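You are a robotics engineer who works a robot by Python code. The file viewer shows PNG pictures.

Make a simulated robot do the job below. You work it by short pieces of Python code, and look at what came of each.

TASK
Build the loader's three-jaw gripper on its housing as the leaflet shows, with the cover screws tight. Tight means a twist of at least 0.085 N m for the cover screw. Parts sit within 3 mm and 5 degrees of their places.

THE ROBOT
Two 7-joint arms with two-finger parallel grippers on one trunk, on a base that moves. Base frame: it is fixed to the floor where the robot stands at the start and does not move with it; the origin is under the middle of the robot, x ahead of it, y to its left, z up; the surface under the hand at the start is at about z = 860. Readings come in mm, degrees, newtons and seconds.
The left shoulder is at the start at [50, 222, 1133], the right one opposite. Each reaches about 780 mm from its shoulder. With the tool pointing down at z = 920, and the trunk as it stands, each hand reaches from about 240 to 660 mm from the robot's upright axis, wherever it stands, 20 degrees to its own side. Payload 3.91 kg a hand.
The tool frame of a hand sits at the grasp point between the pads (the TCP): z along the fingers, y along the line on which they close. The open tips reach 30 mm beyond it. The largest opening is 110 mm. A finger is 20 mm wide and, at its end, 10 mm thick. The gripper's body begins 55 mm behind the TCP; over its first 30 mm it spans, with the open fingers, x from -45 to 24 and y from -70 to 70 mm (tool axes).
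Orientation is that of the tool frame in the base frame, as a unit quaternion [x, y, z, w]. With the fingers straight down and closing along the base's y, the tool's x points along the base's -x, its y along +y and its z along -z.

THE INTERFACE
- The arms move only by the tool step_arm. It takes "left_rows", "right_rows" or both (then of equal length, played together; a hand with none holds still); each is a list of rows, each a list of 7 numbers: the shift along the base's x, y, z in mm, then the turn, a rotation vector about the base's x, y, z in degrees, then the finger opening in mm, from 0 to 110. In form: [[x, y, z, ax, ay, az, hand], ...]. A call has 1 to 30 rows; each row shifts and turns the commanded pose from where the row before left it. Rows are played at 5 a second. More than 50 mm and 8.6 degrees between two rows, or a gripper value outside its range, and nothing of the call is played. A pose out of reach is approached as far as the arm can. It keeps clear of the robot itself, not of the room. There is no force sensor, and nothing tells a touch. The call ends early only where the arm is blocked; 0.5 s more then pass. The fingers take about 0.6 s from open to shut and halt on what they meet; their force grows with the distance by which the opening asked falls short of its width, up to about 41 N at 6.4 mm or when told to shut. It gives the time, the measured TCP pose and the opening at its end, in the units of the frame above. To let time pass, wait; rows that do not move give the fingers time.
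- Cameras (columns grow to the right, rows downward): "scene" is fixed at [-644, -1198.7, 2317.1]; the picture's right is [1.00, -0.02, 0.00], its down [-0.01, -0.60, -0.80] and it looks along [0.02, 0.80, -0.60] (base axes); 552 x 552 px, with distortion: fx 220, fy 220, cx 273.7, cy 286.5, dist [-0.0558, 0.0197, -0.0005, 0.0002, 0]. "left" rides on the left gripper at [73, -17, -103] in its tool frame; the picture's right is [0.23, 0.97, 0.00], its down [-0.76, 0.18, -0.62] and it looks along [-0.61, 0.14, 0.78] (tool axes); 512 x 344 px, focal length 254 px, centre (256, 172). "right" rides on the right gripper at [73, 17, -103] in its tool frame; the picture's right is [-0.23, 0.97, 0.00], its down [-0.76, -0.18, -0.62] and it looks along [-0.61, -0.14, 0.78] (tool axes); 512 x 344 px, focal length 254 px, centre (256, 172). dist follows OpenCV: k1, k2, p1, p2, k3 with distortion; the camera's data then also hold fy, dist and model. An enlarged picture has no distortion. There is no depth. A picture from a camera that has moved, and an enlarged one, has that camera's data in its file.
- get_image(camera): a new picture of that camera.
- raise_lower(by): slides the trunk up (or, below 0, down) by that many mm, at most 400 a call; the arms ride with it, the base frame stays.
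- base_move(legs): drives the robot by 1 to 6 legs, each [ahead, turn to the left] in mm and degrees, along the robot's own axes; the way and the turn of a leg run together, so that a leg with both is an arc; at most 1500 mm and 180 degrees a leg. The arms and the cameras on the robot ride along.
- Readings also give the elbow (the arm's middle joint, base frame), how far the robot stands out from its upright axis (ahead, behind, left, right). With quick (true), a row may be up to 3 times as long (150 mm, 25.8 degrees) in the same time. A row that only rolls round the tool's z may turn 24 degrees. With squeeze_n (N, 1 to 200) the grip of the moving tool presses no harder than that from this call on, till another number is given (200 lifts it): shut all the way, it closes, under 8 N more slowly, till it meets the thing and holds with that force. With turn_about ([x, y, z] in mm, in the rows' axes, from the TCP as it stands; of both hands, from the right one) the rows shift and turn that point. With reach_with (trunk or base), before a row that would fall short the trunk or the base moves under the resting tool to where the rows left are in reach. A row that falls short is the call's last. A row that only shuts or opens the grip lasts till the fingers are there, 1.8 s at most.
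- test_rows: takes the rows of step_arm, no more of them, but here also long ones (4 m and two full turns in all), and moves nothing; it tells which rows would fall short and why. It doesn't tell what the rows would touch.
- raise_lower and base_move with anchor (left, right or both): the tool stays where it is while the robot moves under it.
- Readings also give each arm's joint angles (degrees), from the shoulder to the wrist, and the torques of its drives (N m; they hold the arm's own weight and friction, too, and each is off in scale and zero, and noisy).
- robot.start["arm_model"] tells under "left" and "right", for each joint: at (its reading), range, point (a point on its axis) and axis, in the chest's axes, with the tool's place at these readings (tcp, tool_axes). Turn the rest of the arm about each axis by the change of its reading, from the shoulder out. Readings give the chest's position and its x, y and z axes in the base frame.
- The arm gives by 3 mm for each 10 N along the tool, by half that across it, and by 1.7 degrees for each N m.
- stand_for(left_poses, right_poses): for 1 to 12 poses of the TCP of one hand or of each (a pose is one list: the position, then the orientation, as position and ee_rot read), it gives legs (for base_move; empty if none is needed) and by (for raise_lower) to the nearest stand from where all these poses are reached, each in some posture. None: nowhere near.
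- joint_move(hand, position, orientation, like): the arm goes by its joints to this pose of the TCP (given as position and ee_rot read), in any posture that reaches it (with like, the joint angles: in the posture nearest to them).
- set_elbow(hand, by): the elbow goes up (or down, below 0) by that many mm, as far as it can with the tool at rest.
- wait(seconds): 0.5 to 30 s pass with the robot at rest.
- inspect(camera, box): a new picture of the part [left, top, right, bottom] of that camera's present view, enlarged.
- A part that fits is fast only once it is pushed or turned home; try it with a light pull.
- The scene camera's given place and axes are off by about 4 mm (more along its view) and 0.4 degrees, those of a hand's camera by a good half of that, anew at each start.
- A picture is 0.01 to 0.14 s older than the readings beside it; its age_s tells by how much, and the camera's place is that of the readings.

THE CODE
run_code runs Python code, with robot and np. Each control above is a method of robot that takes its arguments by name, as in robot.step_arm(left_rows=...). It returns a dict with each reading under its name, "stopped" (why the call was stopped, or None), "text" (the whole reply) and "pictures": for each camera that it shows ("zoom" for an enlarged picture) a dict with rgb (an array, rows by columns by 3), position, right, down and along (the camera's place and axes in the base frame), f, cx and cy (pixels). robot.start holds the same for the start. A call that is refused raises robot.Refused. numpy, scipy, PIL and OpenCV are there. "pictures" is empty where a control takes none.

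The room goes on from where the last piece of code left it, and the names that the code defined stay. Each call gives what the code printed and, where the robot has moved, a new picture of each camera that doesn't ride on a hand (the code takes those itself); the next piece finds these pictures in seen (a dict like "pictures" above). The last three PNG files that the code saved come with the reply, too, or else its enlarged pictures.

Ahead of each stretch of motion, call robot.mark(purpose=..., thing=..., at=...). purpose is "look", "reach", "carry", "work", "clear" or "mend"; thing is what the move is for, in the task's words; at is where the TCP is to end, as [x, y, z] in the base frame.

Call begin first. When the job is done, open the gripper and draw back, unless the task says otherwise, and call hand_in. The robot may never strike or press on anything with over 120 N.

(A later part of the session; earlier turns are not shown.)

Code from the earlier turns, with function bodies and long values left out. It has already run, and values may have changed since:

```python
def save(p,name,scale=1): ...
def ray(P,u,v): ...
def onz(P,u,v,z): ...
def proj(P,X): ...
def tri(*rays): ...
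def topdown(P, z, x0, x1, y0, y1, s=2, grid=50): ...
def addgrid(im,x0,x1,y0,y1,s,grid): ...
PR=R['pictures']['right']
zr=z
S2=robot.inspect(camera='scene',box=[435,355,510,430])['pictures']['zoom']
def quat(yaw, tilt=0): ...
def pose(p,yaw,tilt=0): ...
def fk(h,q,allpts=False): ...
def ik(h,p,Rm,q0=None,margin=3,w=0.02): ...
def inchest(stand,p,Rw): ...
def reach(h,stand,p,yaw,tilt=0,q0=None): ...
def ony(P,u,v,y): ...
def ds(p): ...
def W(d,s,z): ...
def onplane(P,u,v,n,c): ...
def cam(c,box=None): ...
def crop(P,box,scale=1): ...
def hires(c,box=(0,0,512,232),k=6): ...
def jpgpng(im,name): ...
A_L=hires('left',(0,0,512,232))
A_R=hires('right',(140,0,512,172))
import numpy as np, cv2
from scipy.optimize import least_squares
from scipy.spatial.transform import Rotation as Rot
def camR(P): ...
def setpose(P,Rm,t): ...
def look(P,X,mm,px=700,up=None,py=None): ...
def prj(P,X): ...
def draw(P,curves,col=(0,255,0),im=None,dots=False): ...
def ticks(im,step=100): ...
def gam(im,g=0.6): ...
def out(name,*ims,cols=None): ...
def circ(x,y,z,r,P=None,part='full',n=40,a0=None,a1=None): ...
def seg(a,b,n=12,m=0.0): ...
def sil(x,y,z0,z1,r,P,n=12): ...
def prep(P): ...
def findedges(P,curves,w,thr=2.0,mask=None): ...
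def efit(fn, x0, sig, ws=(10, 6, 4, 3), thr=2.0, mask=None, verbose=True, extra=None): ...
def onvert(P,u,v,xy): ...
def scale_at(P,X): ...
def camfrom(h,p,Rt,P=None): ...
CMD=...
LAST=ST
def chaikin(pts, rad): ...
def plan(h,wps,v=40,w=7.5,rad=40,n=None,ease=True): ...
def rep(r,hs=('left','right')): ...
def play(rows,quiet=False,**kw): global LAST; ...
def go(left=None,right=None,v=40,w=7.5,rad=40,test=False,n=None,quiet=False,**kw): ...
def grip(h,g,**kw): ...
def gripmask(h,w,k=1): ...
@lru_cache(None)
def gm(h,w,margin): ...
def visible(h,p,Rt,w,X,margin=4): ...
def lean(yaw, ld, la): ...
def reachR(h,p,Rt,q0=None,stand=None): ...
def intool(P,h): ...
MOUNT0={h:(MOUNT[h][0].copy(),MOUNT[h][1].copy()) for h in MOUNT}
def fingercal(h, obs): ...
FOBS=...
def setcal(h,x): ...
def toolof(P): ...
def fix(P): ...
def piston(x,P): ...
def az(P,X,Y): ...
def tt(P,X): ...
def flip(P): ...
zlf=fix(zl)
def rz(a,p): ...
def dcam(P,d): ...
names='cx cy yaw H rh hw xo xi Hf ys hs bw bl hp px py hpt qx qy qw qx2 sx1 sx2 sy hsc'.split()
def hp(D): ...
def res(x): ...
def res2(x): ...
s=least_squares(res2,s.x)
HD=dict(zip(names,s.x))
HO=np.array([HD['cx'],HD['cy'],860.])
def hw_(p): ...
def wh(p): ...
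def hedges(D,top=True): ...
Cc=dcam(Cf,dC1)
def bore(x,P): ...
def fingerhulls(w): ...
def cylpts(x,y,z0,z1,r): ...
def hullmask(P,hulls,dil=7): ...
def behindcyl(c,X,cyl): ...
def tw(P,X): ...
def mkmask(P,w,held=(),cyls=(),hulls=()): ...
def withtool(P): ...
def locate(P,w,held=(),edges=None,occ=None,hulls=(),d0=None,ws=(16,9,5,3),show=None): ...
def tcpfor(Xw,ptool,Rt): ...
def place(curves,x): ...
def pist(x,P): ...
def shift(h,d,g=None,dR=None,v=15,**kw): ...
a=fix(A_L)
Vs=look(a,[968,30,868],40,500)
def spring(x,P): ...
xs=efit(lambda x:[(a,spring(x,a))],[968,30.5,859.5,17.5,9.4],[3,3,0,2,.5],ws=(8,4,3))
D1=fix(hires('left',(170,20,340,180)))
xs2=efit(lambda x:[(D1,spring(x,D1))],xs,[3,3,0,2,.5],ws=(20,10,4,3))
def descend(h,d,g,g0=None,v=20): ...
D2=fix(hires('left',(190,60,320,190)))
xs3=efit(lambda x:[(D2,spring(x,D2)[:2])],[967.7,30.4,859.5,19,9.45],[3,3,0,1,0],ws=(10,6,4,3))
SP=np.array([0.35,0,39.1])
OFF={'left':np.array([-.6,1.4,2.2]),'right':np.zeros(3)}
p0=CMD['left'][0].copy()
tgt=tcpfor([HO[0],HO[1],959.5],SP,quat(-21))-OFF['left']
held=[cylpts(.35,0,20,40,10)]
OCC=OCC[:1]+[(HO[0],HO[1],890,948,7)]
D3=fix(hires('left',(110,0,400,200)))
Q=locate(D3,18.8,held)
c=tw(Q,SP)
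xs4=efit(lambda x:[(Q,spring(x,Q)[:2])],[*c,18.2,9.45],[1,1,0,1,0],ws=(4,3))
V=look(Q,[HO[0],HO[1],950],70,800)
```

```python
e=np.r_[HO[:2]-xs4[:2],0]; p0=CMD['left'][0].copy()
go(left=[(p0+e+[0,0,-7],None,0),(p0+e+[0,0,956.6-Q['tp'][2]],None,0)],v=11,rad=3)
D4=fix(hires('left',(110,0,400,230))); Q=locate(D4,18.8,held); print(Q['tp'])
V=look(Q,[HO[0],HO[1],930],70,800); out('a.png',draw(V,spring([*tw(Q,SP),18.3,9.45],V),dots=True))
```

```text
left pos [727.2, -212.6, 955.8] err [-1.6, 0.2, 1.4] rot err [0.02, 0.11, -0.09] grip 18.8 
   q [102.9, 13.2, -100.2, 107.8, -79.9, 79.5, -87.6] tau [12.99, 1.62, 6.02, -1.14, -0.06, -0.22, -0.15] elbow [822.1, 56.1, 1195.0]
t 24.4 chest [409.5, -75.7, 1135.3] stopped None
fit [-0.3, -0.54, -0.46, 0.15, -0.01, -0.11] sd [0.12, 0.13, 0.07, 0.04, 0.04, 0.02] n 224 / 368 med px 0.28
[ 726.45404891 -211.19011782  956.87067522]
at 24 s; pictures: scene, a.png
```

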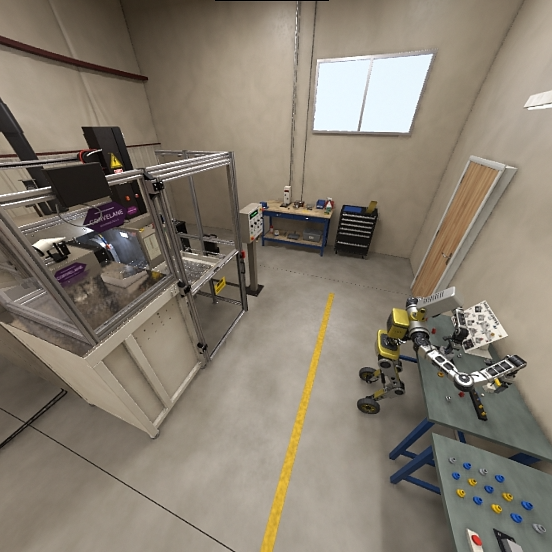

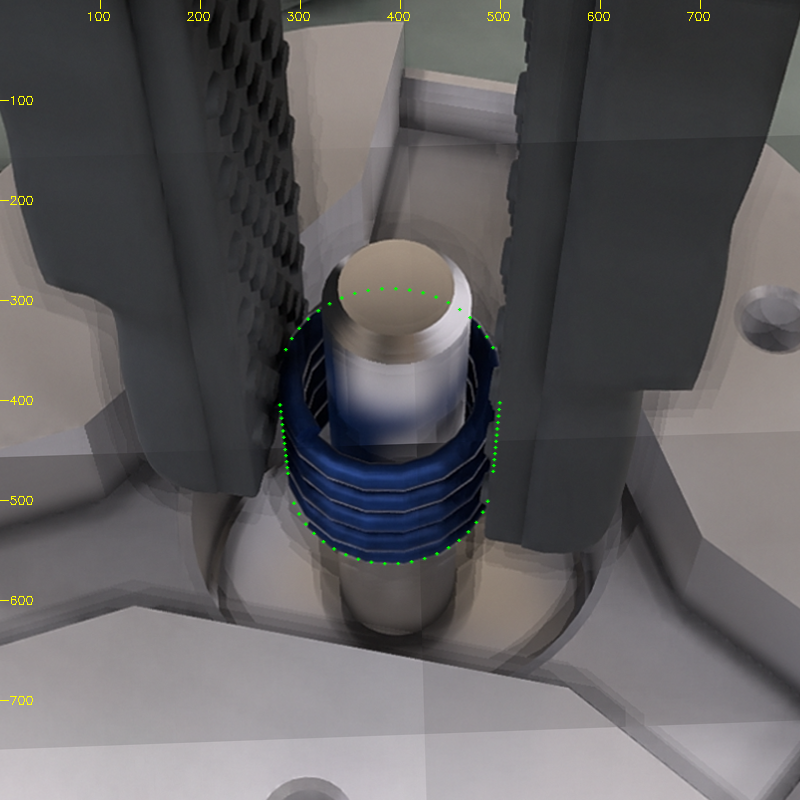

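```python
robot.mark(purpose='clear',thing='spring',at=[727,-212,1000])
grip('left',30,quiet=True)
D5=fix(hires('left',(110,0,400,230))); Q=locate(D5,30); print(Q['tp'])
V=look(Q,[HO[0],HO[1],920],70,800); out('a.png',draw(V,spring([HO[0],HO[1],892.8,18.3,9.45],V),dots=True))
```

```text
fit [-0.27, -0.5, -0.47, 0.16, -0.01, -0.12] sd [0.12, 0.13, 0.07, 0.04, 0.04, 0.02] n 222 / 368 med px 0.31
[ 726.57120554 -210.96185421  956.75077663]
at 25 s; pictures: scene, a.png
```

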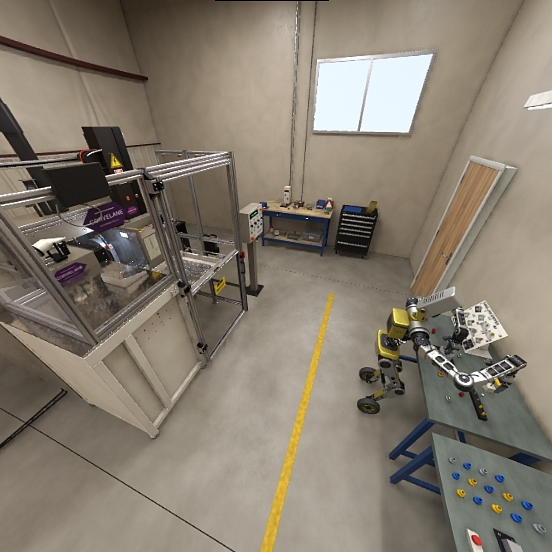

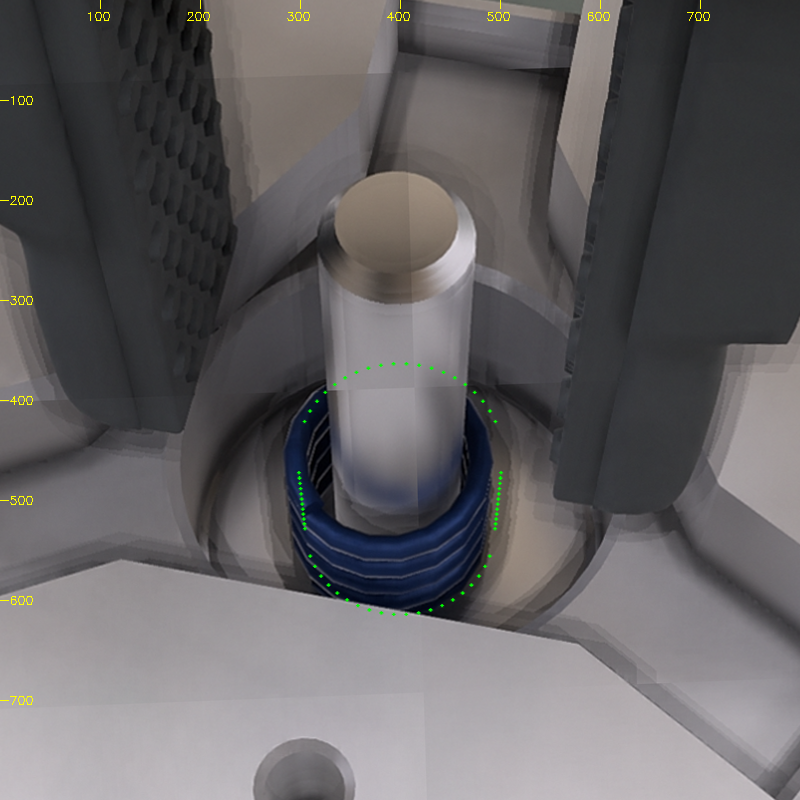

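```python
zlc=dcam(zlf,s.x[len(names)+12:]); 
for z in(872,876,880): print(z,onz(zlc,93/2,181/2,z).round(1),onz(zr,246/2,268/2,z).round(1))
Ac=dcam(fix(A_L),s.x[len(names)+6:len(names)+12]); Ac['cam']='left'
V1=look(Ac,[843,-222,875],60,700);V2=look(Ac,[1025,-283,875],60,700)
out('a.png',V1,V2)
robot.mark(purpose='reach',thing='cone',at=[601,-360,895])
p0=CMD['left'][0].copy()
go(left=[(p0+[0,0,60],None,36),([850,-50,1020],quat(5),36)],right=[([640,-420,1020],quat(-21),70),([601,-360,945],quat(-21),62)],rad=30)
E1=hires('right',(130,0,430,200))
TA=setpose(A_R,*MOUNT0['right']);TB=setpose(E1,*MOUNT0['right']); wR=LAST['right_gripper_width']
VV=[look(T,[0,s_*w/2,25],40,450,up=np.array([0,0,-1.])) for T,w in((TA,110),(TB,wR)) for s_ in(1,-1)]
ims=[]
for V,(w,s_) in zip(VV,[(110,1),(110,-1),(wR,1),(wR,-1)]):
    y=s_*w/2; ims.append(draw(V,[np.array([[10,y,0],[10,y,30],[-10,y,30],[-10,y,0]])],im=gam(V['rgb'])))
out('b.png',*ims,cols=2)
```

```text
872 [ 606. -365.  872.] [ 601.2 -361.9  872. ]
876 [ 603.3 -361.6  876. ] [ 598.4 -361.4  876. ]
880 [ 600.7 -358.1  880. ] [ 595.7 -360.9  880. ]
left pos [850.9, -49.2, 1022.8] err [0.9, 0.8, 2.8] rot err [-0.11, -0.12, 0.04] grip 35.4 
   q [110.5, 48.1, -99.4, 111.8, -75.4, 90.4, -91.3] tau [12.25, -1.58, 5.96, -1.65, -0.04, -0.18, -0.07] elbow [801.6, 238.0, 1204.6]
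right pos [602.0, -359.4, 944.3] err [1.0, 0.6, -0.7] rot err [0.15, 0.2, -0.2] grip 61.8 
   q [91.4, 62.0, -91.1, 141.2, -89.3, 89.5, -100.6] tau [5.89, -0.54, 5.64, 0.29, -0.03, 0.11, 0.06] elbow [430.9, -593.1, 1137.2]
t 27.3 chest [409.7, -76.3, 1134.1] stopped None
at 27 s; pictures: scene, a.png, b.png
```

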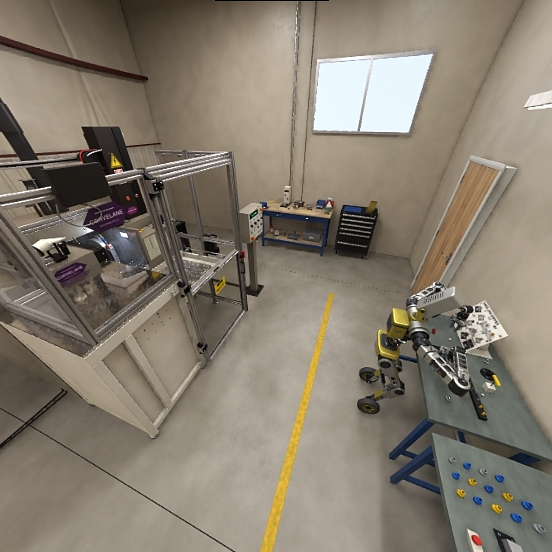

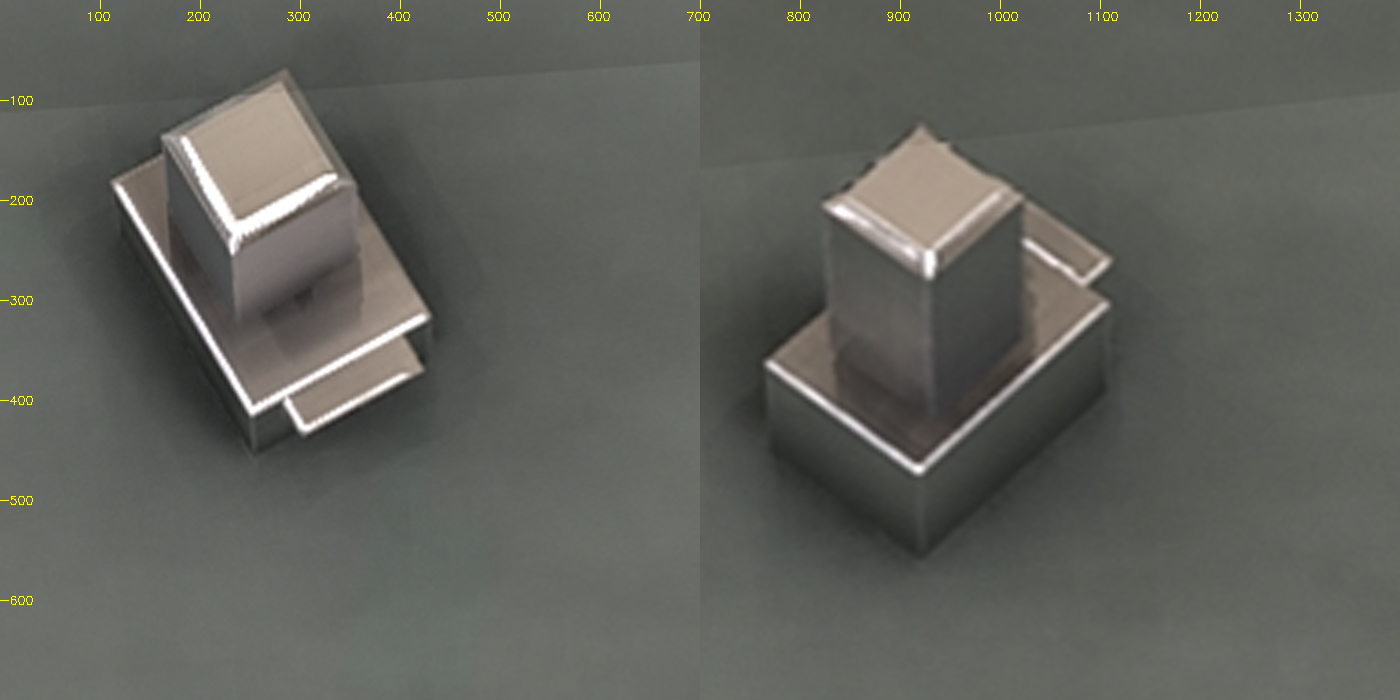

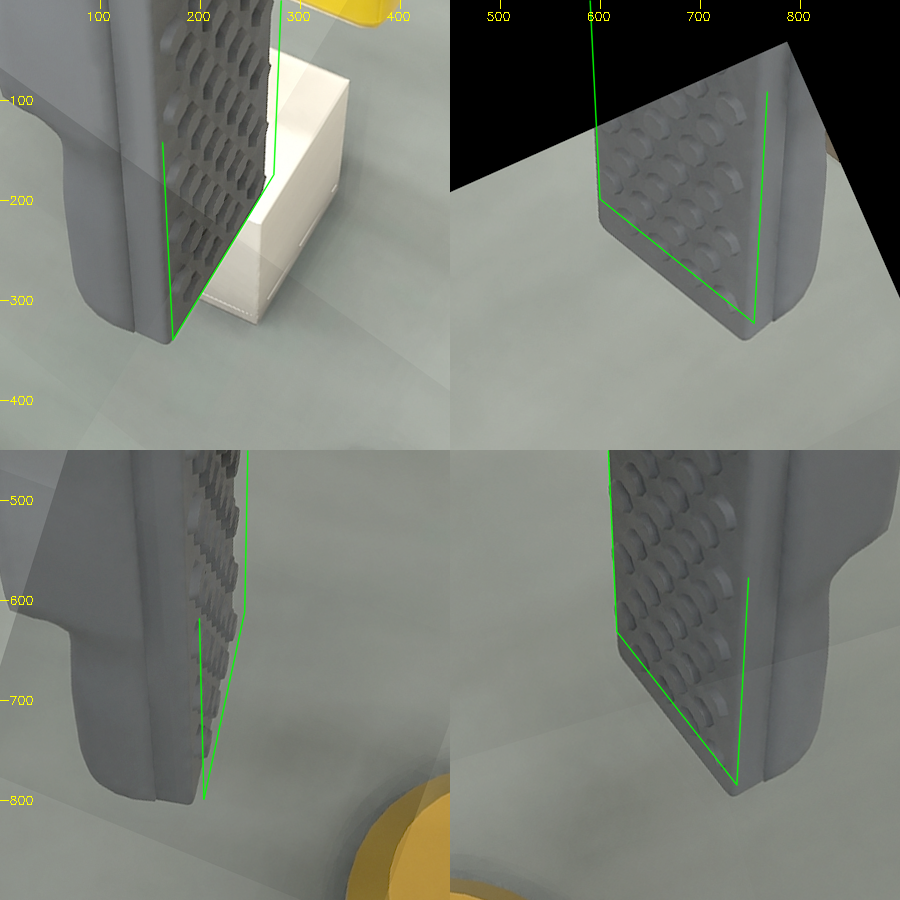

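```python
FOBS['right']=[(VV[0],109.9,1,1,168,346),(VV[0],109.9,1,-1,264,192),(VV[1],109.9,-1,1,296,342),(VV[1],109.9,-1,-1,151,222),(VV[2],wR,1,1,191,356),(VV[3],wR,-1,1,284,348),(VV[3],wR,-1,-1,168,202)]
xr=fingercal('right',FOBS['right']); setcal('right',xr)
E1f=fix(E1); print(E1f['tp'])
zr['cam']='right'; zrf=fix(zr)
V1=look(E1f,[601,-360,870],60,700); V2=look(zrf,[601,-360,870],60,700); V3=look(zlc,[601,-360,870],60,700);V4=look(S2,[595,-366,870],60,700)
out('a.png',V1,V2,V3,V4,cols=2)
```

```text
[ 0.38 -0.54 -3.19  0.02 -0.04 -0.02  9.63  0.55] [0.7  0.56 1.01 0.17 0.19 0.13 0.14 0.34] [-1.   0.7 -1.2 -1.9  1.4 -1.3  0.4  0.   2.6  0.5 -2.4  0.4  0.2  0.4]
[ 600.42073535 -359.61789311  944.95775869]
at 27 s; pictures: a.png
```

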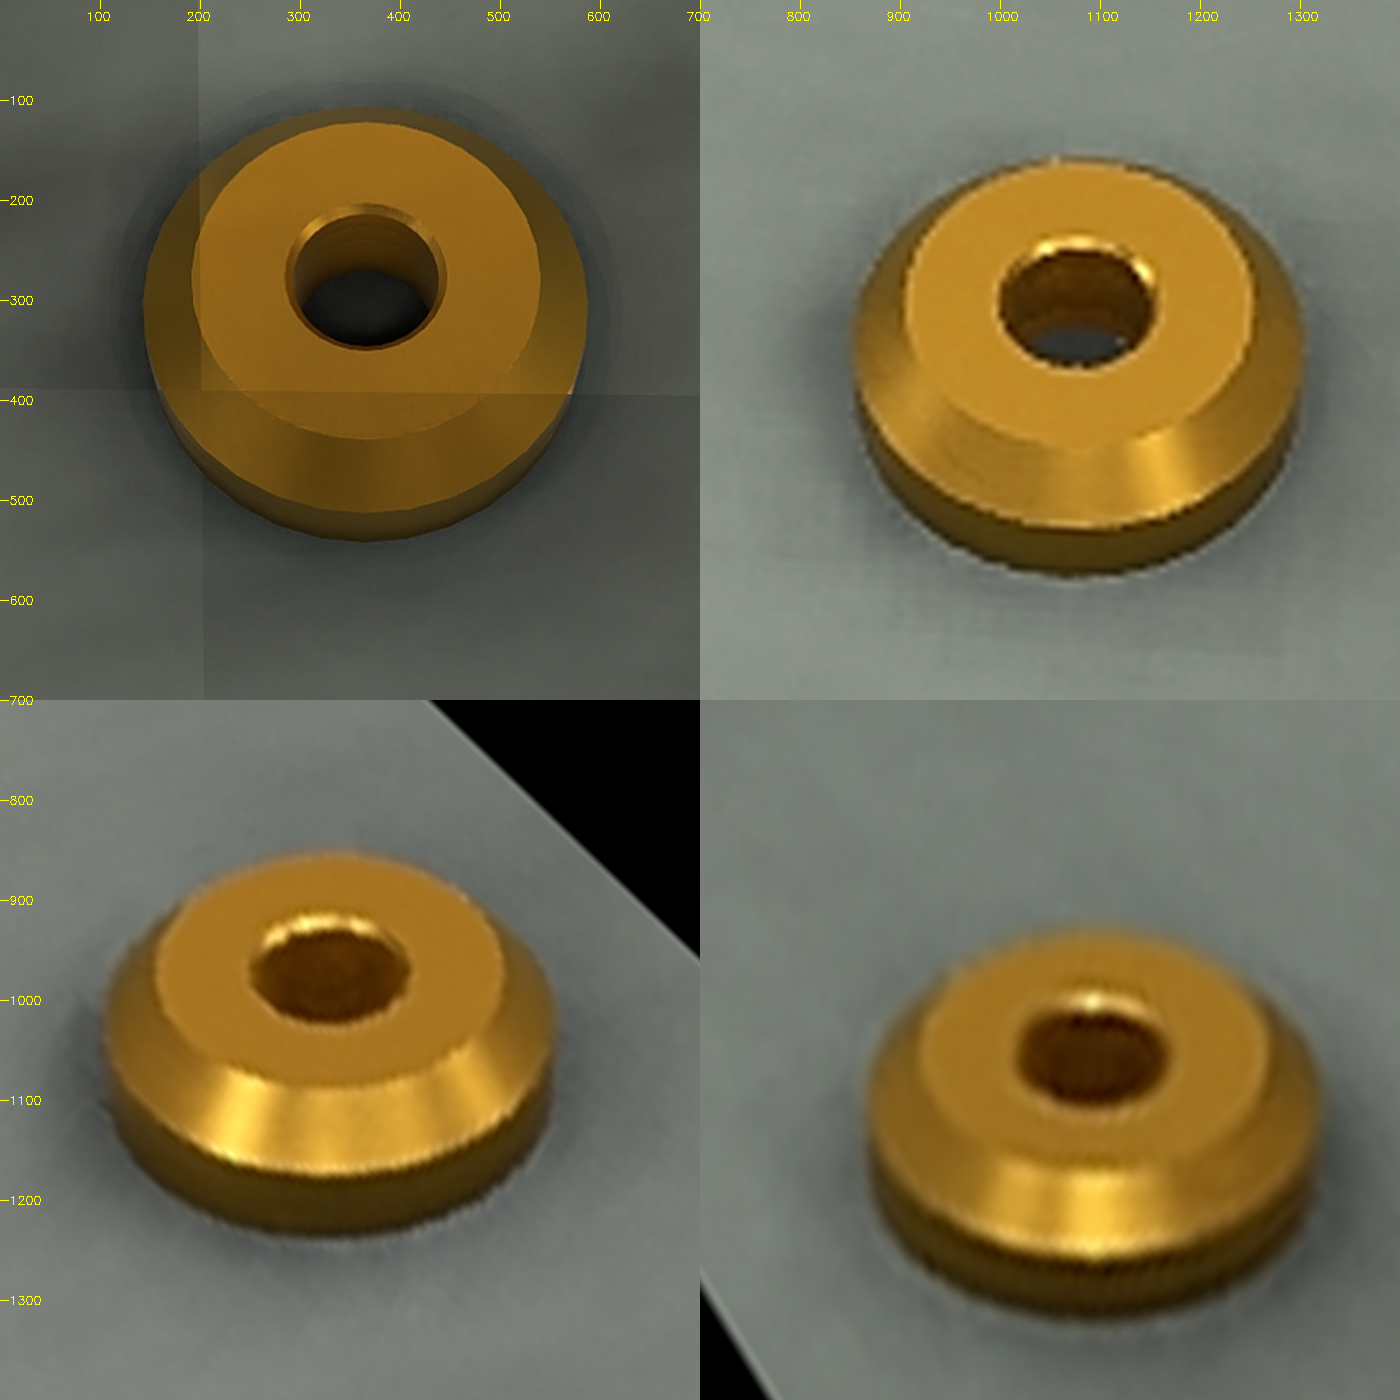

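```python
def cone(x,P):
    A=az(P,x[0],x[1]); X,Y,Z,r,h1,r2,h2,rh=x[:8]
    return [circ(X,Y,Z+h2,r2),circ(X,Y,Z+h2,rh,n=24),circ(X,Y,Z+h1,r,a0=A-120,a1=A+120),circ(X,Y,Z+.3,r,a0=A-55,a1=A+55,n=20)]
t=onz(V1,366,277,874); print(t)
xcone=efit(lambda x:[(E1f,cone(x,E1f))],[t[0],t[1],859.7,19,7.5,14.5,14.3,6.8],[2,2,0,1,2,1,2,1],ws=(8,4,3),thr=1)
xc2=efit(lambda x:[(V2,cone(x,V2))],np.r_[onz(V2,378,302,874)[:2],xcone[2:]],[2,2,0,1,2,1,2,1],ws=(8,4,3),thr=1)
out('a.png',draw(V1,cone(xcone,V1),dots=True),draw(V2,cone(xc2,V2),dots=True))
```

```text
[ 604.44963326 -363.92860709  874.        ]
fit [604.77, -364.14, 859.7, 19.41, 8.24, 14.84, 13.66, 6.92] sd [0.07, 0.05, 0.0, 0.05, 0.22, 0.04, 0.21, 0.04] n 124 / 124 med px 0.16
fit [603.39, -362.91, 859.7, 19.45, 7.69, 14.92, 13.39, 6.71] sd [0.08, 0.03, 0.0, 0.04, 0.13, 0.04, 0.13, 0.06] n 116 / 124 med px 0.76
at 27 s; pictures: a.png
```

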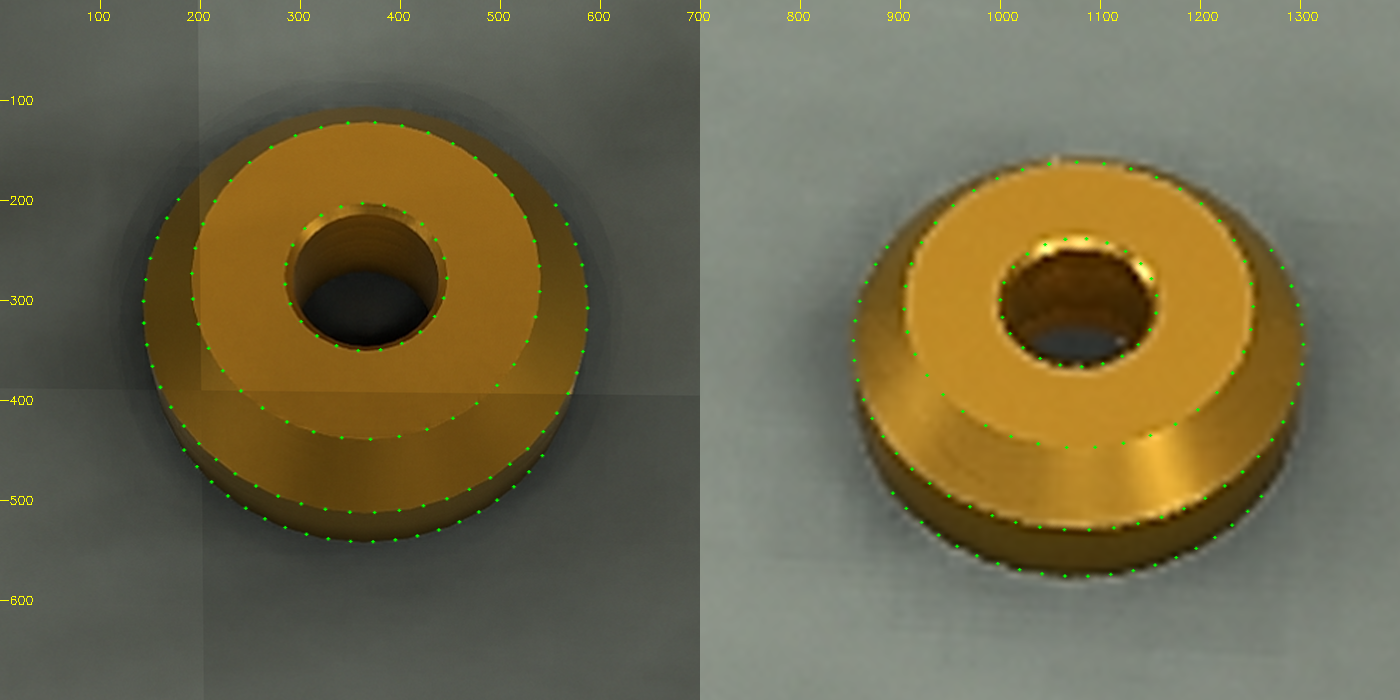

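```python
descend('right',[604.7-E1f['tp'][0],-364.1-E1f['tp'][1],892.7-944.6],54)
grip('right',0)
E2=fix(hires('right',(180,60,340,200))); print(E2['tp'])
mk=mkmask(E2,39)
xc3=efit(lambda x:[(E2,cone(x,E2))],[604.7,-364.1,859.7,19.5,8,14.9,13.5,6.95],[2,2,1,0,0,0,0,0],ws=(20,10,4,3),thr=1,mask=mk)
V=look(E2,xc3[:3]+[0,0,8],70,700); out('a.png',draw(V,cone(xc3,V),dots=True)); print(tt(E2,xc3[:3]))
```

```text
right pos [605.5, -363.7, 891.8] err [0.2, 0.8, -1.3] rot err [0.15, 0.2, -0.2] grip 54.2 
   q [83.6, 61.6, -96.2, 138.8, -100.7, 84.5, -102.1] tau [6.09, 0.13, 5.86, 0.62, 0.08, 0.0, -0.06] elbow [434.5, -594.6, 1112.0]
t 28.4 chest [409.8, -76.3, 1134.1] stopped None
right pos [605.5, -365.4, 892.7] err [0.2, -0.9, -0.4] rot err [0.15, 0.2, -0.2] grip 37.7 
   q [83.7, 61.7, -96.1, 138.8, -100.6, 84.6, -102.1] tau [5.98, 0.33, 5.68, 0.94, 0.01, 0.09, -0.02] elbow [434.5, -594.6, 1112.0]
t 29.4 chest [409.7, -76.3, 1134.1] stopped None
[ 605.31975758 -364.62740712  893.30329866]
fit [605.19, -364.62, 859.46, 19.5, 8.0, 14.9, 13.5, 6.95] sd [0.07, 0.05, 0.15, 0.0, 0.0, 0.0, 0.0, 0.0] n 108 / 124 med px 0.24
[ 0.08275363 -0.06934668 33.84563917]
at 29 s; pictures: scene, a.png
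```

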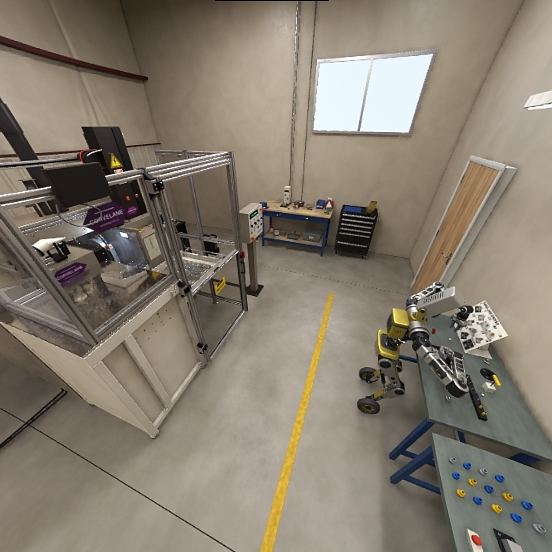

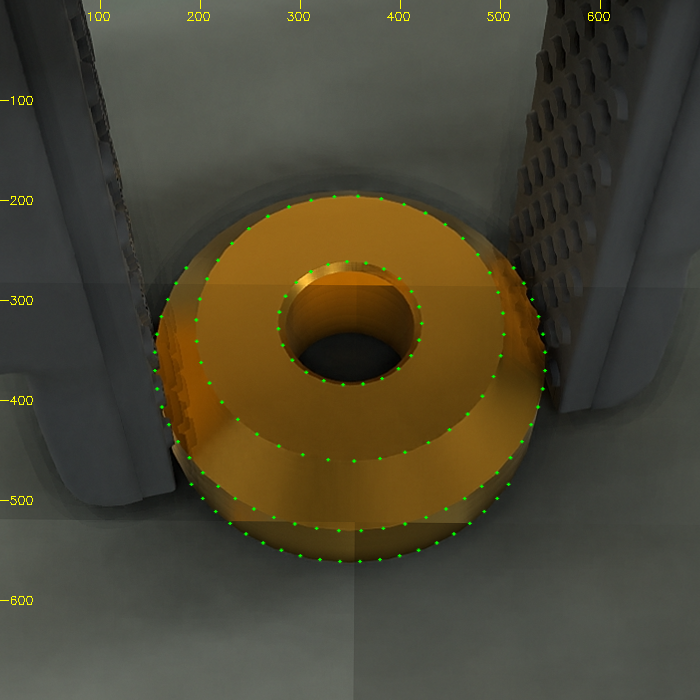

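```python
CO=np.array([0.08,-0.07,33.85]); OFF['right']=np.array([.3,0,0])
robot.mark(purpose='carry',thing='cone',at=[727,-212,957])
p0=CMD['right'][0].copy(); tgt=tcpfor([HO[0],HO[1],955],CO,quat(-21))-OFF['right']
go(right=[(p0+[15,12,115],None,0),(tgt+[-10,-12,20],None,0),(tgt,None,0)],rad=50)
held=[cylpts(0,0,19,34.5,20.5)]
E3=fix(hires('right',(110,0,400,215))); Q=locate(E3,38,held,show='b.png'); print(E3['tp'],Q['tp'],CMD['right'][0])
def tiltof(Q,R0): return Rot.from_matrix(Q['tR']@R0.T).as_rotvec(degrees=True)
c=tw(Q,CO); print('cone foot',c,tiltof(Q,E2['tR']))
def conet(x,P): 
    A=az(P,x[0],x[1]); return place([circ(0,0,13.5,14.9),circ(0,0,13.5,6.95,n=24),circ(0,0,8,19.5,a0=A-120,a1=A+120),circ(0,0,.3,19.5,a0=A-55,a1=A+55,n=20)],x)
xc4=efit(lambda x:[(Q,conet(x,Q))],[*c,0,0,0],[1,1,1,2,2,0],ws=(8,4,3),thr=1,mask=mkmask(Q,39))
V=look(Q,[HO[0],HO[1],950],70,800); out('a.png',draw(V,conet(xc4,V)+sil(HO[0],HO[1],912,945,6,V),dots=True))
```

```text
right pos [729.0, -210.9, 987.8] err [2.2, 1.0, -1.1] rot err [0.15, 0.2, -0.2] grip 37.7 
   q [97.1, 18.9, -88.2, 110.5, -82.1, 91.4, -88.0] tau [9.25, 0.51, 8.46, -0.23, -0.01, 0.01, 0.0] elbow [616.4, -474.8, 1167.4]
t 31.8 chest [409.4, -74.9, 1131.4] stopped None
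fit [0.71, 2.61, -0.59, -0.12, 0.0, 0.04] sd [0.16, 0.18, 0.09, 0.05, 0.05, 0.03] n 205 / 368 med px 0.29
[ 727.94579194 -212.44897123  988.8652387 ] [ 728.67815416 -210.02625746  988.36120882] [ 726.80503873 -211.93693907  988.85      ]
cone foot [ 728.48344201 -210.00071505  954.51161156] [ 0.04076342  0.11472063 -0.06608989]
fit [728.5, -209.98, 954.41, 0.34, 0.31, 0.0] sd [0.1, 0.08, 0.15, 0.28, 0.26, 0.0] n 108 / 124 med px 0.22
at 32 s; pictures: scene, b.png, a.png
```

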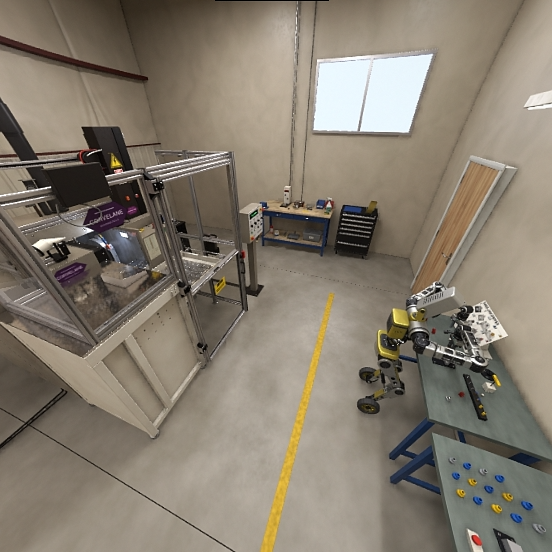

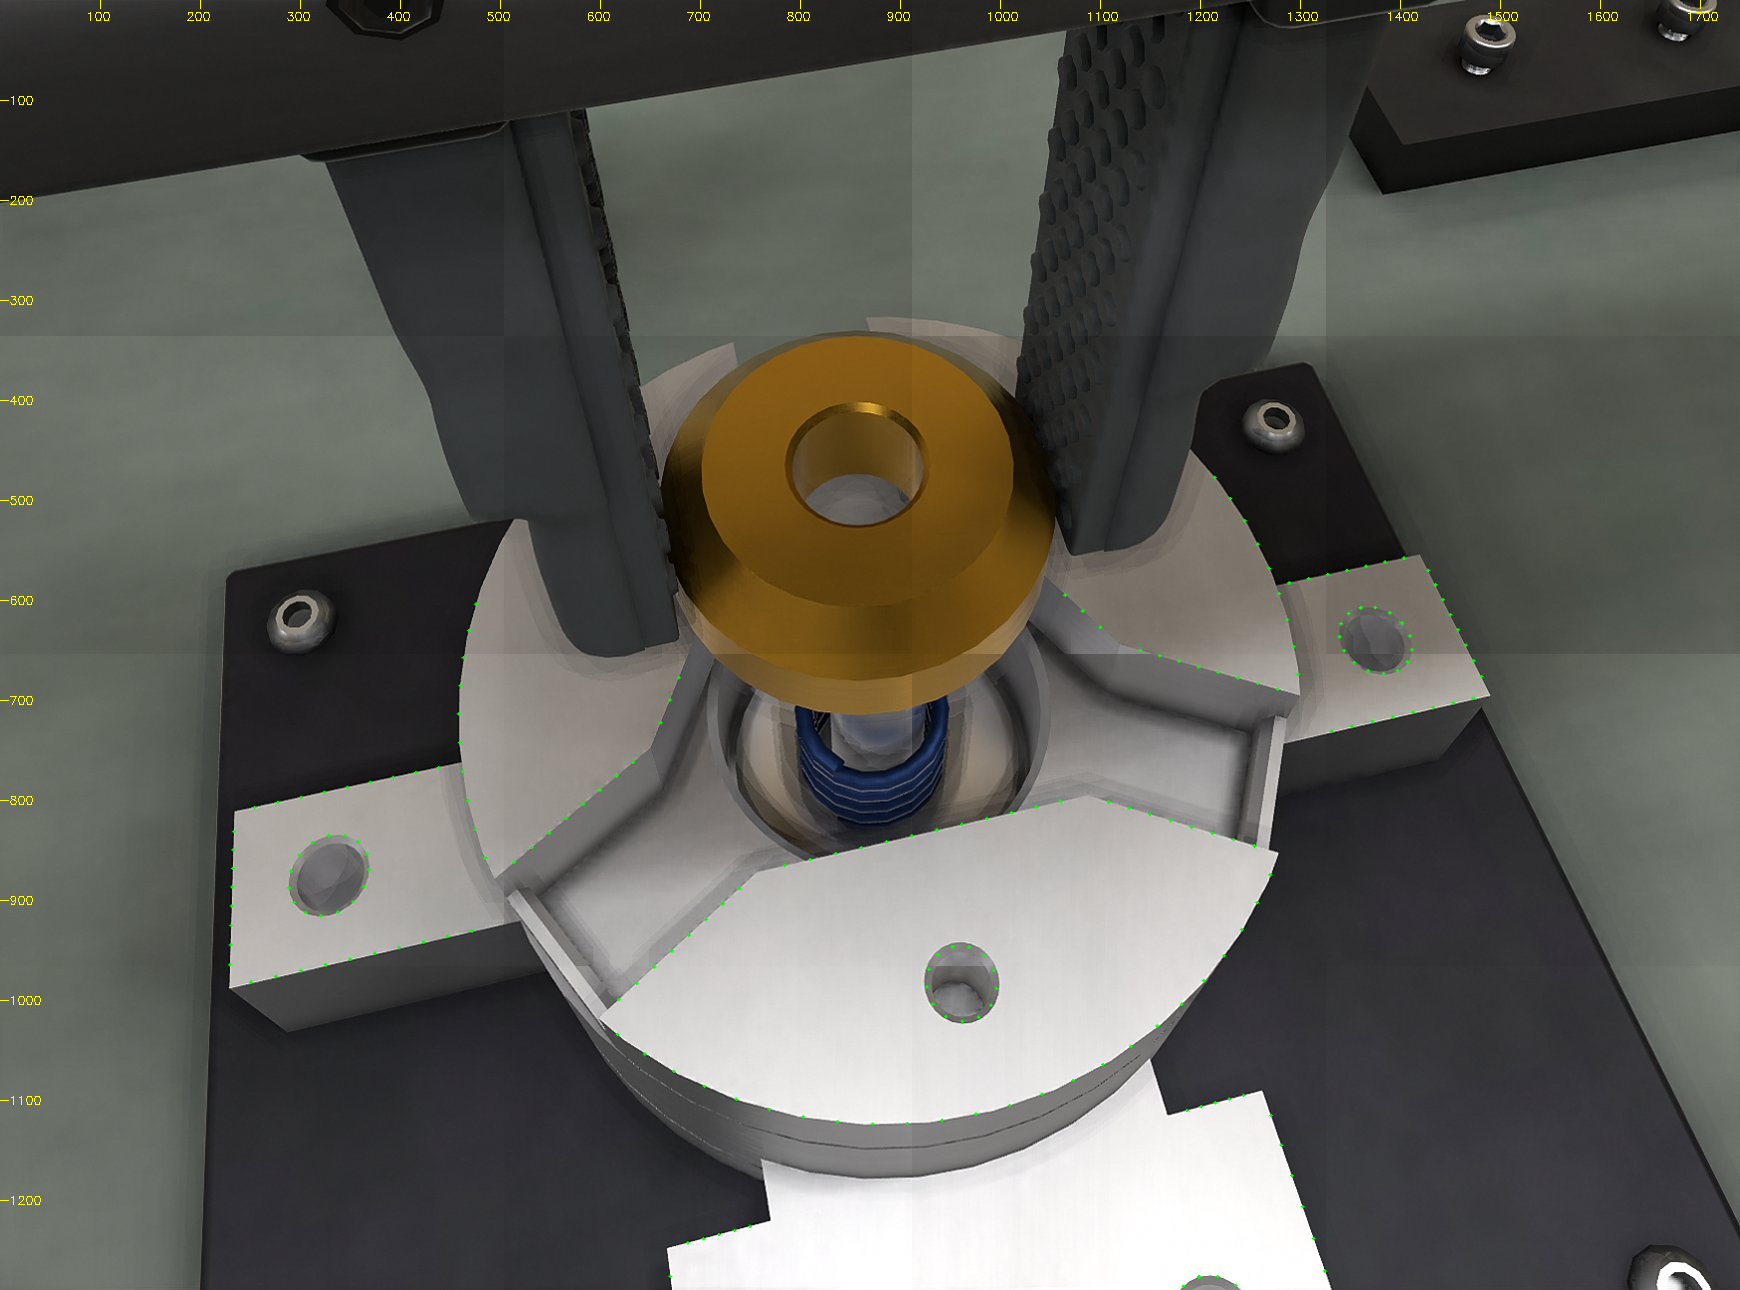

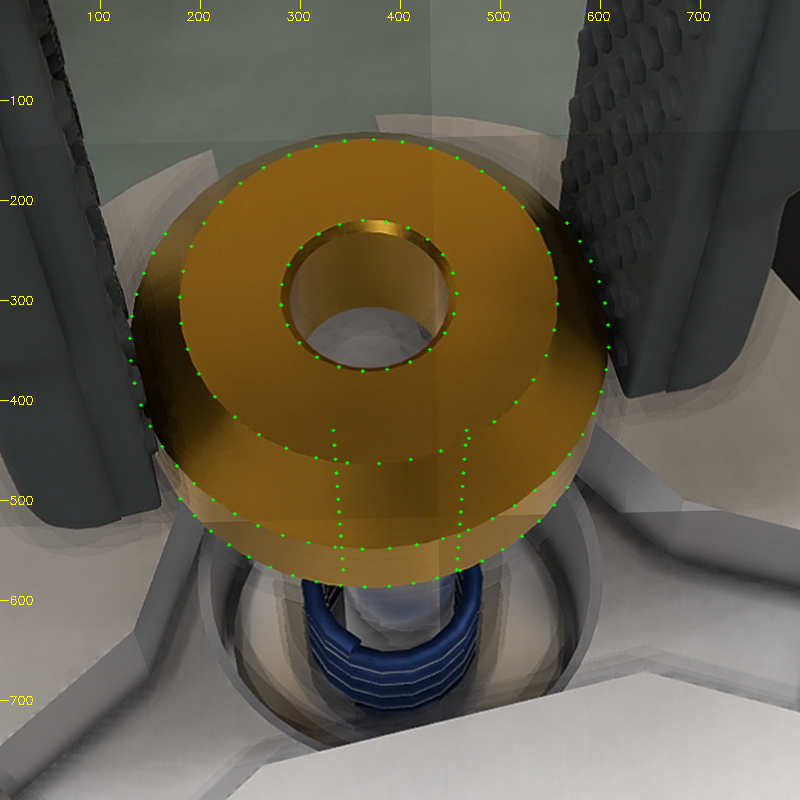

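```python
e=np.r_[HO[:2]-xc4[:2],0]; p0=CMD['right'][0].copy()
go(right=[(p0+e+[0,0,-2],None,0),(p0+e+[0,0,-15],None,0)],v=5,rad=2)
E4=fix(hires('right',(110,0,400,215))); Q=locate(E4,38,held); print(E4['tp'],Q['tp'],CMD['right'][0])
c=tw(Q,CO)
xc4=efit(lambda x:[(Q,conet(x,Q))],[*c,0,0,0],[1,1,1,2,2,0],ws=(8,4,3),thr=1,mask=mkmask(Q,39))
V=look(Q,[HO[0],HO[1],945],70,800); out('a.png',draw(V,conet(xc4,V),dots=True))
```

```text
right pos [725.0, -213.1, 973.6] err [-0.3, 0.8, -0.2] rot err [0.15, 0.2, -0.2] grip 37.7 
   q [95.7, 19.7, -89.4, 111.6, -83.9, 90.2, -87.8] tau [9.18, 0.01, 7.62, -0.24, -0.06, 0.1, -0.02] elbow [613.0, -478.3, 1157.6]
t 33.0 chest [409.5, -74.8, 1131.3] stopped None
fit [1.51, 1.5, 0.74, -0.02, 0.04, -0.01] sd [0.14, 0.15, 0.09, 0.04, 0.05, 0.03] n 203 / 368 med px 0.26
[ 725.09340546 -214.14722002  973.63518542] [ 726.52201154 -212.69767874  974.34665919] [ 725.30826278 -213.93218413  973.85      ]
fit [726.36, -212.67, 940.38, 0.33, 0.33, 0.0] sd [0.1, 0.08, 0.16, 0.29, 0.26, 0.0] n 107 / 124 med px 0.24
at 33 s; pictures: scene, a.png
```

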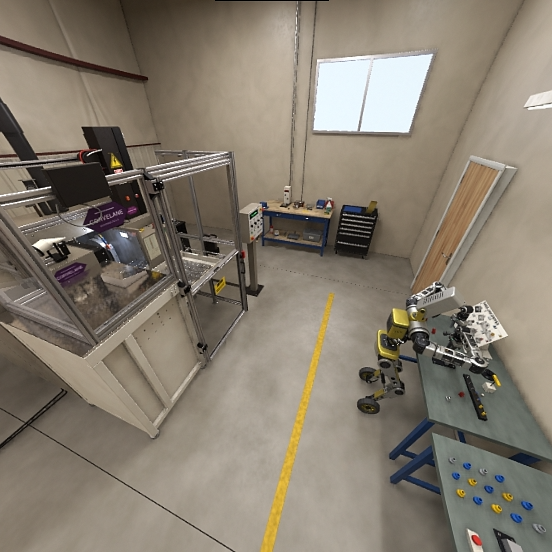

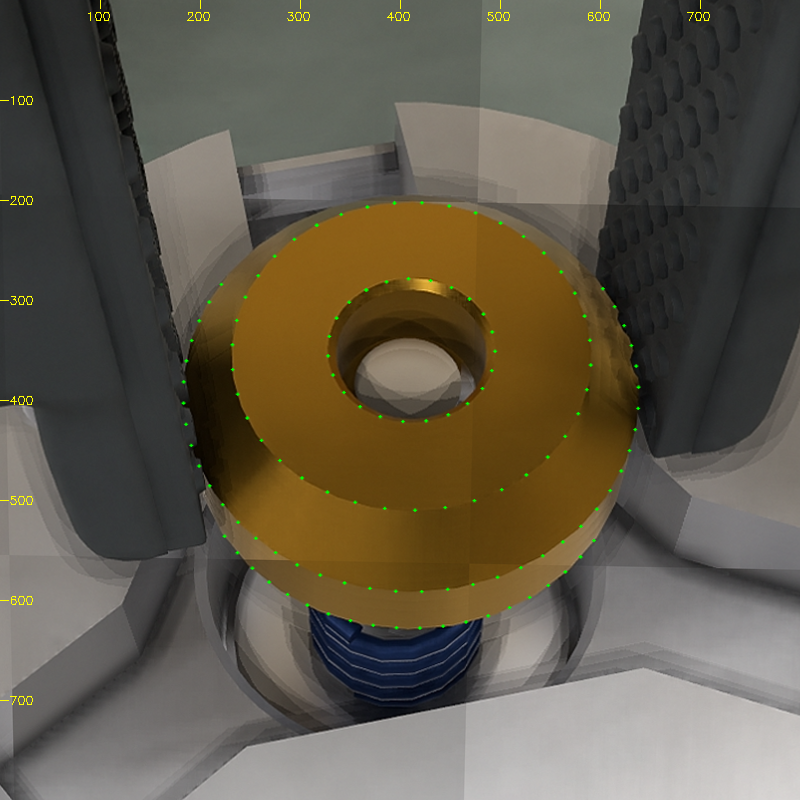

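```python
shift('right',[.4,.4,956.2-Q['tp'][2]],g=0,v=9)
E5=fix(hires('right',(110,0,400,230))); Q=locate(E5,38,held); print(Q['tp'],tw(Q,CO))
robot.mark(purpose='clear',thing='cone',at=[727,-212,1000])
grip('right',52,quiet=True)
E6=fix(hires('right',(110,0,400,230))); OCC=OCC[:2]+[(HO[0],HO[1],905,926,20)]; Q=locate(E6,52); print(Q['tp'])
xc5=efit(lambda x:[(Q,conet(x,Q)[:1])],[HO[0],HO[1],911,0,0,0],[.4,.4,3,0,0,0],ws=(16,8,4,3),thr=1,mask=mkmask(Q,52,cyls=[OCC[1]]))
V=look(Q,[HO[0],HO[1],925],80,800); out('a.png',draw(V,conet(xc5,V)[:3],dots=True))
```

```text
right pos [724.3, -213.7, 955.5] err [-1.4, -0.2, -0.2] rot err [0.15, 0.2, -0.2] grip 37.7 
   q [94.5, 19.7, -91.9, 112.1, -86.0, 87.9, -87.5] tau [9.29, -0.28, 7.05, -0.05, 0.32, 0.09, 0.03] elbow [615.4, -478.8, 1156.5]
t 34.2 chest [410.3, -76.2, 1133.4] stopped None
fit [-0.1, 0.44, -0.4, 0.0, -0.04, 0.08] sd [0.12, 0.13, 0.07, 0.04, 0.04, 0.02] n 207 / 368 med px 0.23
[ 725.72376553 -212.69165783  956.59302883] [ 725.58495146 -212.69862782  922.74314726]
fit [0.05, 0.63, -0.41, -0.06, -0.01, 0.05] sd [0.11, 0.12, 0.07, 0.04, 0.04, 0.02] n 232 / 368 med px 0.27
[ 725.70044952 -212.5413616   956.52682591]
fit [726.81, -212.04, 911.14, 0.0, 0.0, 0.0] sd [0.13, 0.08, 0.29, 0.0, 0.0, 0.0] n 29 / 40 med px 0.18
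at 35 s; pictures: scene, a.png
```

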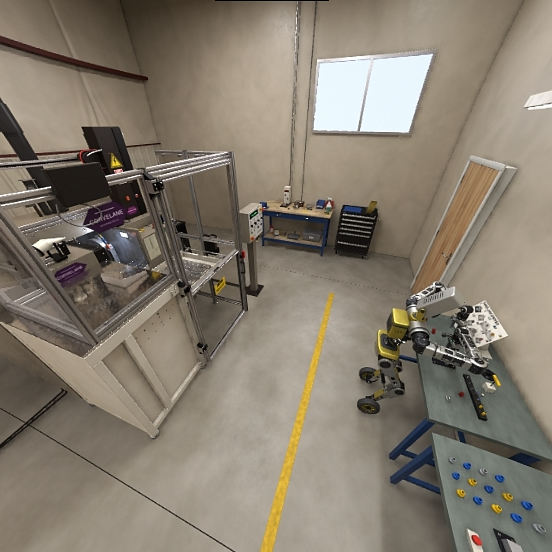

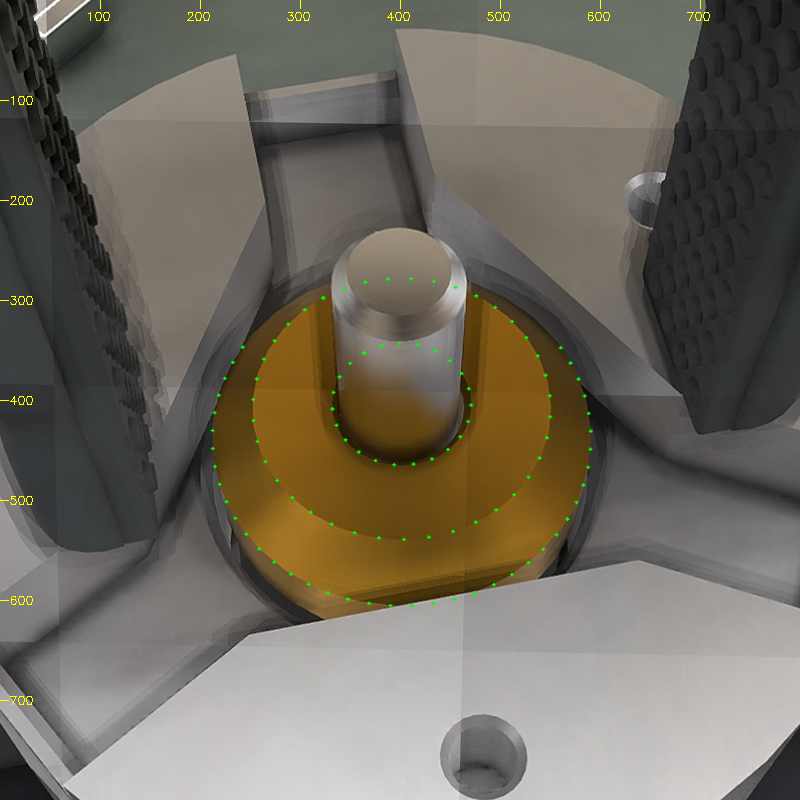

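```python
V1=look(Ac,[843,-222,875],60,700);V2=look(Ac,[1025,-283,875],60,700)
# slide frame: origin under the post's axis, +x = nose
def slp(D):
    xb,xf,w,h,pa,pb,ph,nx,nw,nh=D; o={}
    for s_,sn in((1,'L'),(-1,'R')):
        o['bt'+sn]=[xb,s_*w,h];o['ft'+sn]=[xf,s_*w,h];o['bb'+sn]=[xb,s_*w,0];o['fb'+sn]=[xf,s_*w,0]
        o['pf'+sn]=[pa,s_*pb,ph];o['pb'+sn]=[-pa,s_*pb,ph];o['n'+sn]=[nx,s_*nw,nh];o['m'+sn]=[xf,s_*nw,nh]
    return o
obs=[(V1,dict(btR=(111,181),ftR=(251,415),ftL=(432,317),fbR=(255,456),pbR=(161,134),pfL=(357,186),pfR=(232,255),nR=(302,435),nL=(424,370),mR=(284,399))),
     (V2,dict(btL=(64,362),btR=(219,474),ftR=(410,303),bbR=(221,560),bbL=(68,450),fbR=(406,392),pbL=(122,206),pbR=(229,279),pfR=(325,199),nR=(413,258),mR=(389,284)))]
def res(x):
    o=[];pts=slp(x[:10])
    for j,(V,ob) in enumerate(obs):
        for k,uv in ob.items(): o+=list(prj(V,rz(x[12+3*j],pts[k])+[x[10+3*j],x[11+3*j],859.7])-uv)
    return np.array(o)/3
ss=least_squares(res,[-12,12,9,13,6,6,33,16,6,13,843,-218,195,1025,-280,-60]); print(ss.x.round(2),np.sqrt(np.diag(np.linalg.inv(ss.jac.T@ss.jac))).round(2),(ss.fun*3).round())
SD=ss.x[:10]; SL1=ss.x[10:13];SL2=ss.x[13:16]
Vs3=look(zrf if False else fix(dict(PR,cam='right')),[538,-545,875],70,600); Vs4=look(S2,[530,-548,875],70,600)
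out('a.png',Vs3,Vs4)
```

```text
[ -10.96   13.75    8.97   12.6     6.      6.01   31.84   17.53    6.01
   12.77  855.66 -217.03  197.63 1030.76 -273.61  -57.7 ] [0.18 0.15 0.09 0.33 0.12 0.11 0.32 0.2  0.14 0.39 0.15 0.12 0.44 0.2
 0.13 0.43] [ 1. -1.  0.  1. -0. -0. -1.  1.  0.  2.  1. -0.  0. -1.  1.  0.  0. -1.
 -3. -0.  0.  0. -1. -0.  0. -0. -1.  0.  2. -0.  3. -1.  0. -0. -1.  2.
 -0. -2.  1.  1. -4. -0.]
at 35 s; pictures: a.png
```

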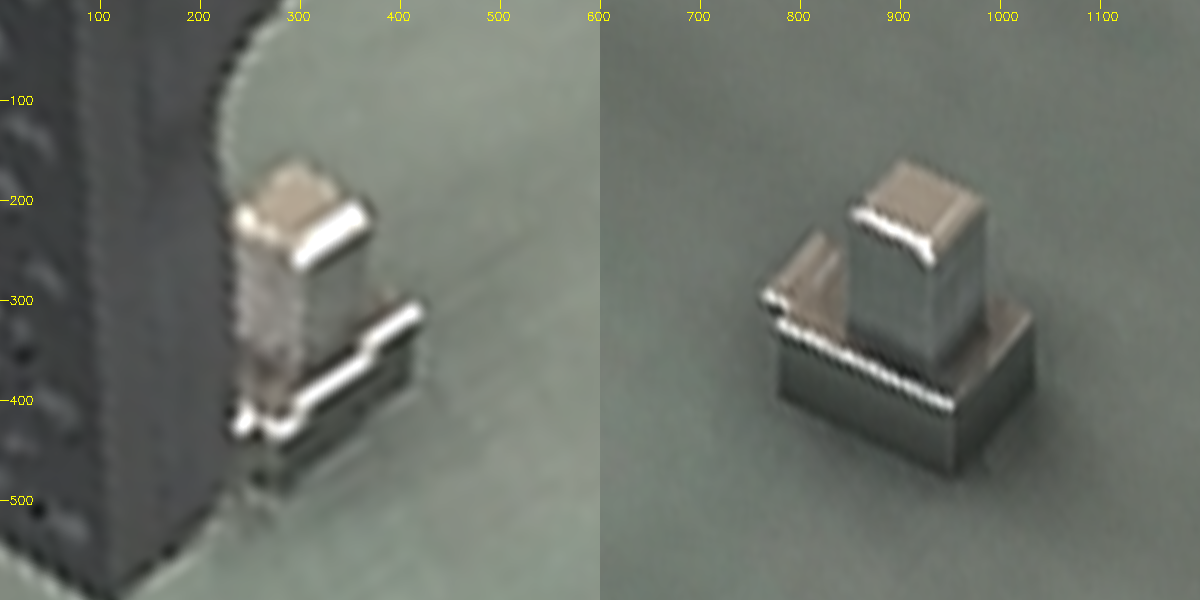

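```python
def fitpose(V,ob,pts,x0,z=859.7):
    f=lambda x:np.concatenate([prj(V,rz(x[2],pts[k])+[x[0],x[1],z])-uv for k,uv in ob.items()])
    r_=least_squares(f,x0); print(r_.x.round(2),r_.fun.round()); return r_.x
SD=[-11,13.9,9,12.9,6,6,32,17.6,6,12.9]
SL3s=fitpose(Vs4,dict(btL=(352,405),ftL=(180,323),btR=(431,315),bbL=(355,476),pbL=(332,262),pfL=(250,215),pbR=(384,203)),slp(SD),[530,-548,110])
print('from right cam',onz(Vs3,300,200,892.7), 'scene',onz(Vs4,318,200,892.7))
Vl=look(Ac,[1000,-215,900],330,900); 
out('a.png',Vl)
z0=860+HD['Hf']
V=look(Q,hw_([42,0,56]),40,600); Vb_=look(Cc,hw_([42,0,56]),40,600)
cur=[hw_(np.array([[45.3,-9.3,HD['Hf']],[45.3,9.3,HD['Hf']],[45.3,9.3,HD['Hf']+7],[45.3,-9.3,HD['Hf']+7],[48,-9.3,HD['Hf']+7],[48,9.3,HD['Hf']+7]]))]
out('b.png',draw(V,cur),draw(Vb_,cur),draw(look(Ac,hw_([42,0,56]),40,600),cur))
```

```text
[ 529.97 -550.24   85.66] [ 1.  2. -5. -3.  7. -3. -2.  5. -0. -1. -5.  5.  4. -5.]
from right cam [ 537.95650835 -544.94168352  892.7       ] scene [ 530.44717393 -550.13681717  892.7       ]
at 35 s; pictures: a.png, b.png
```

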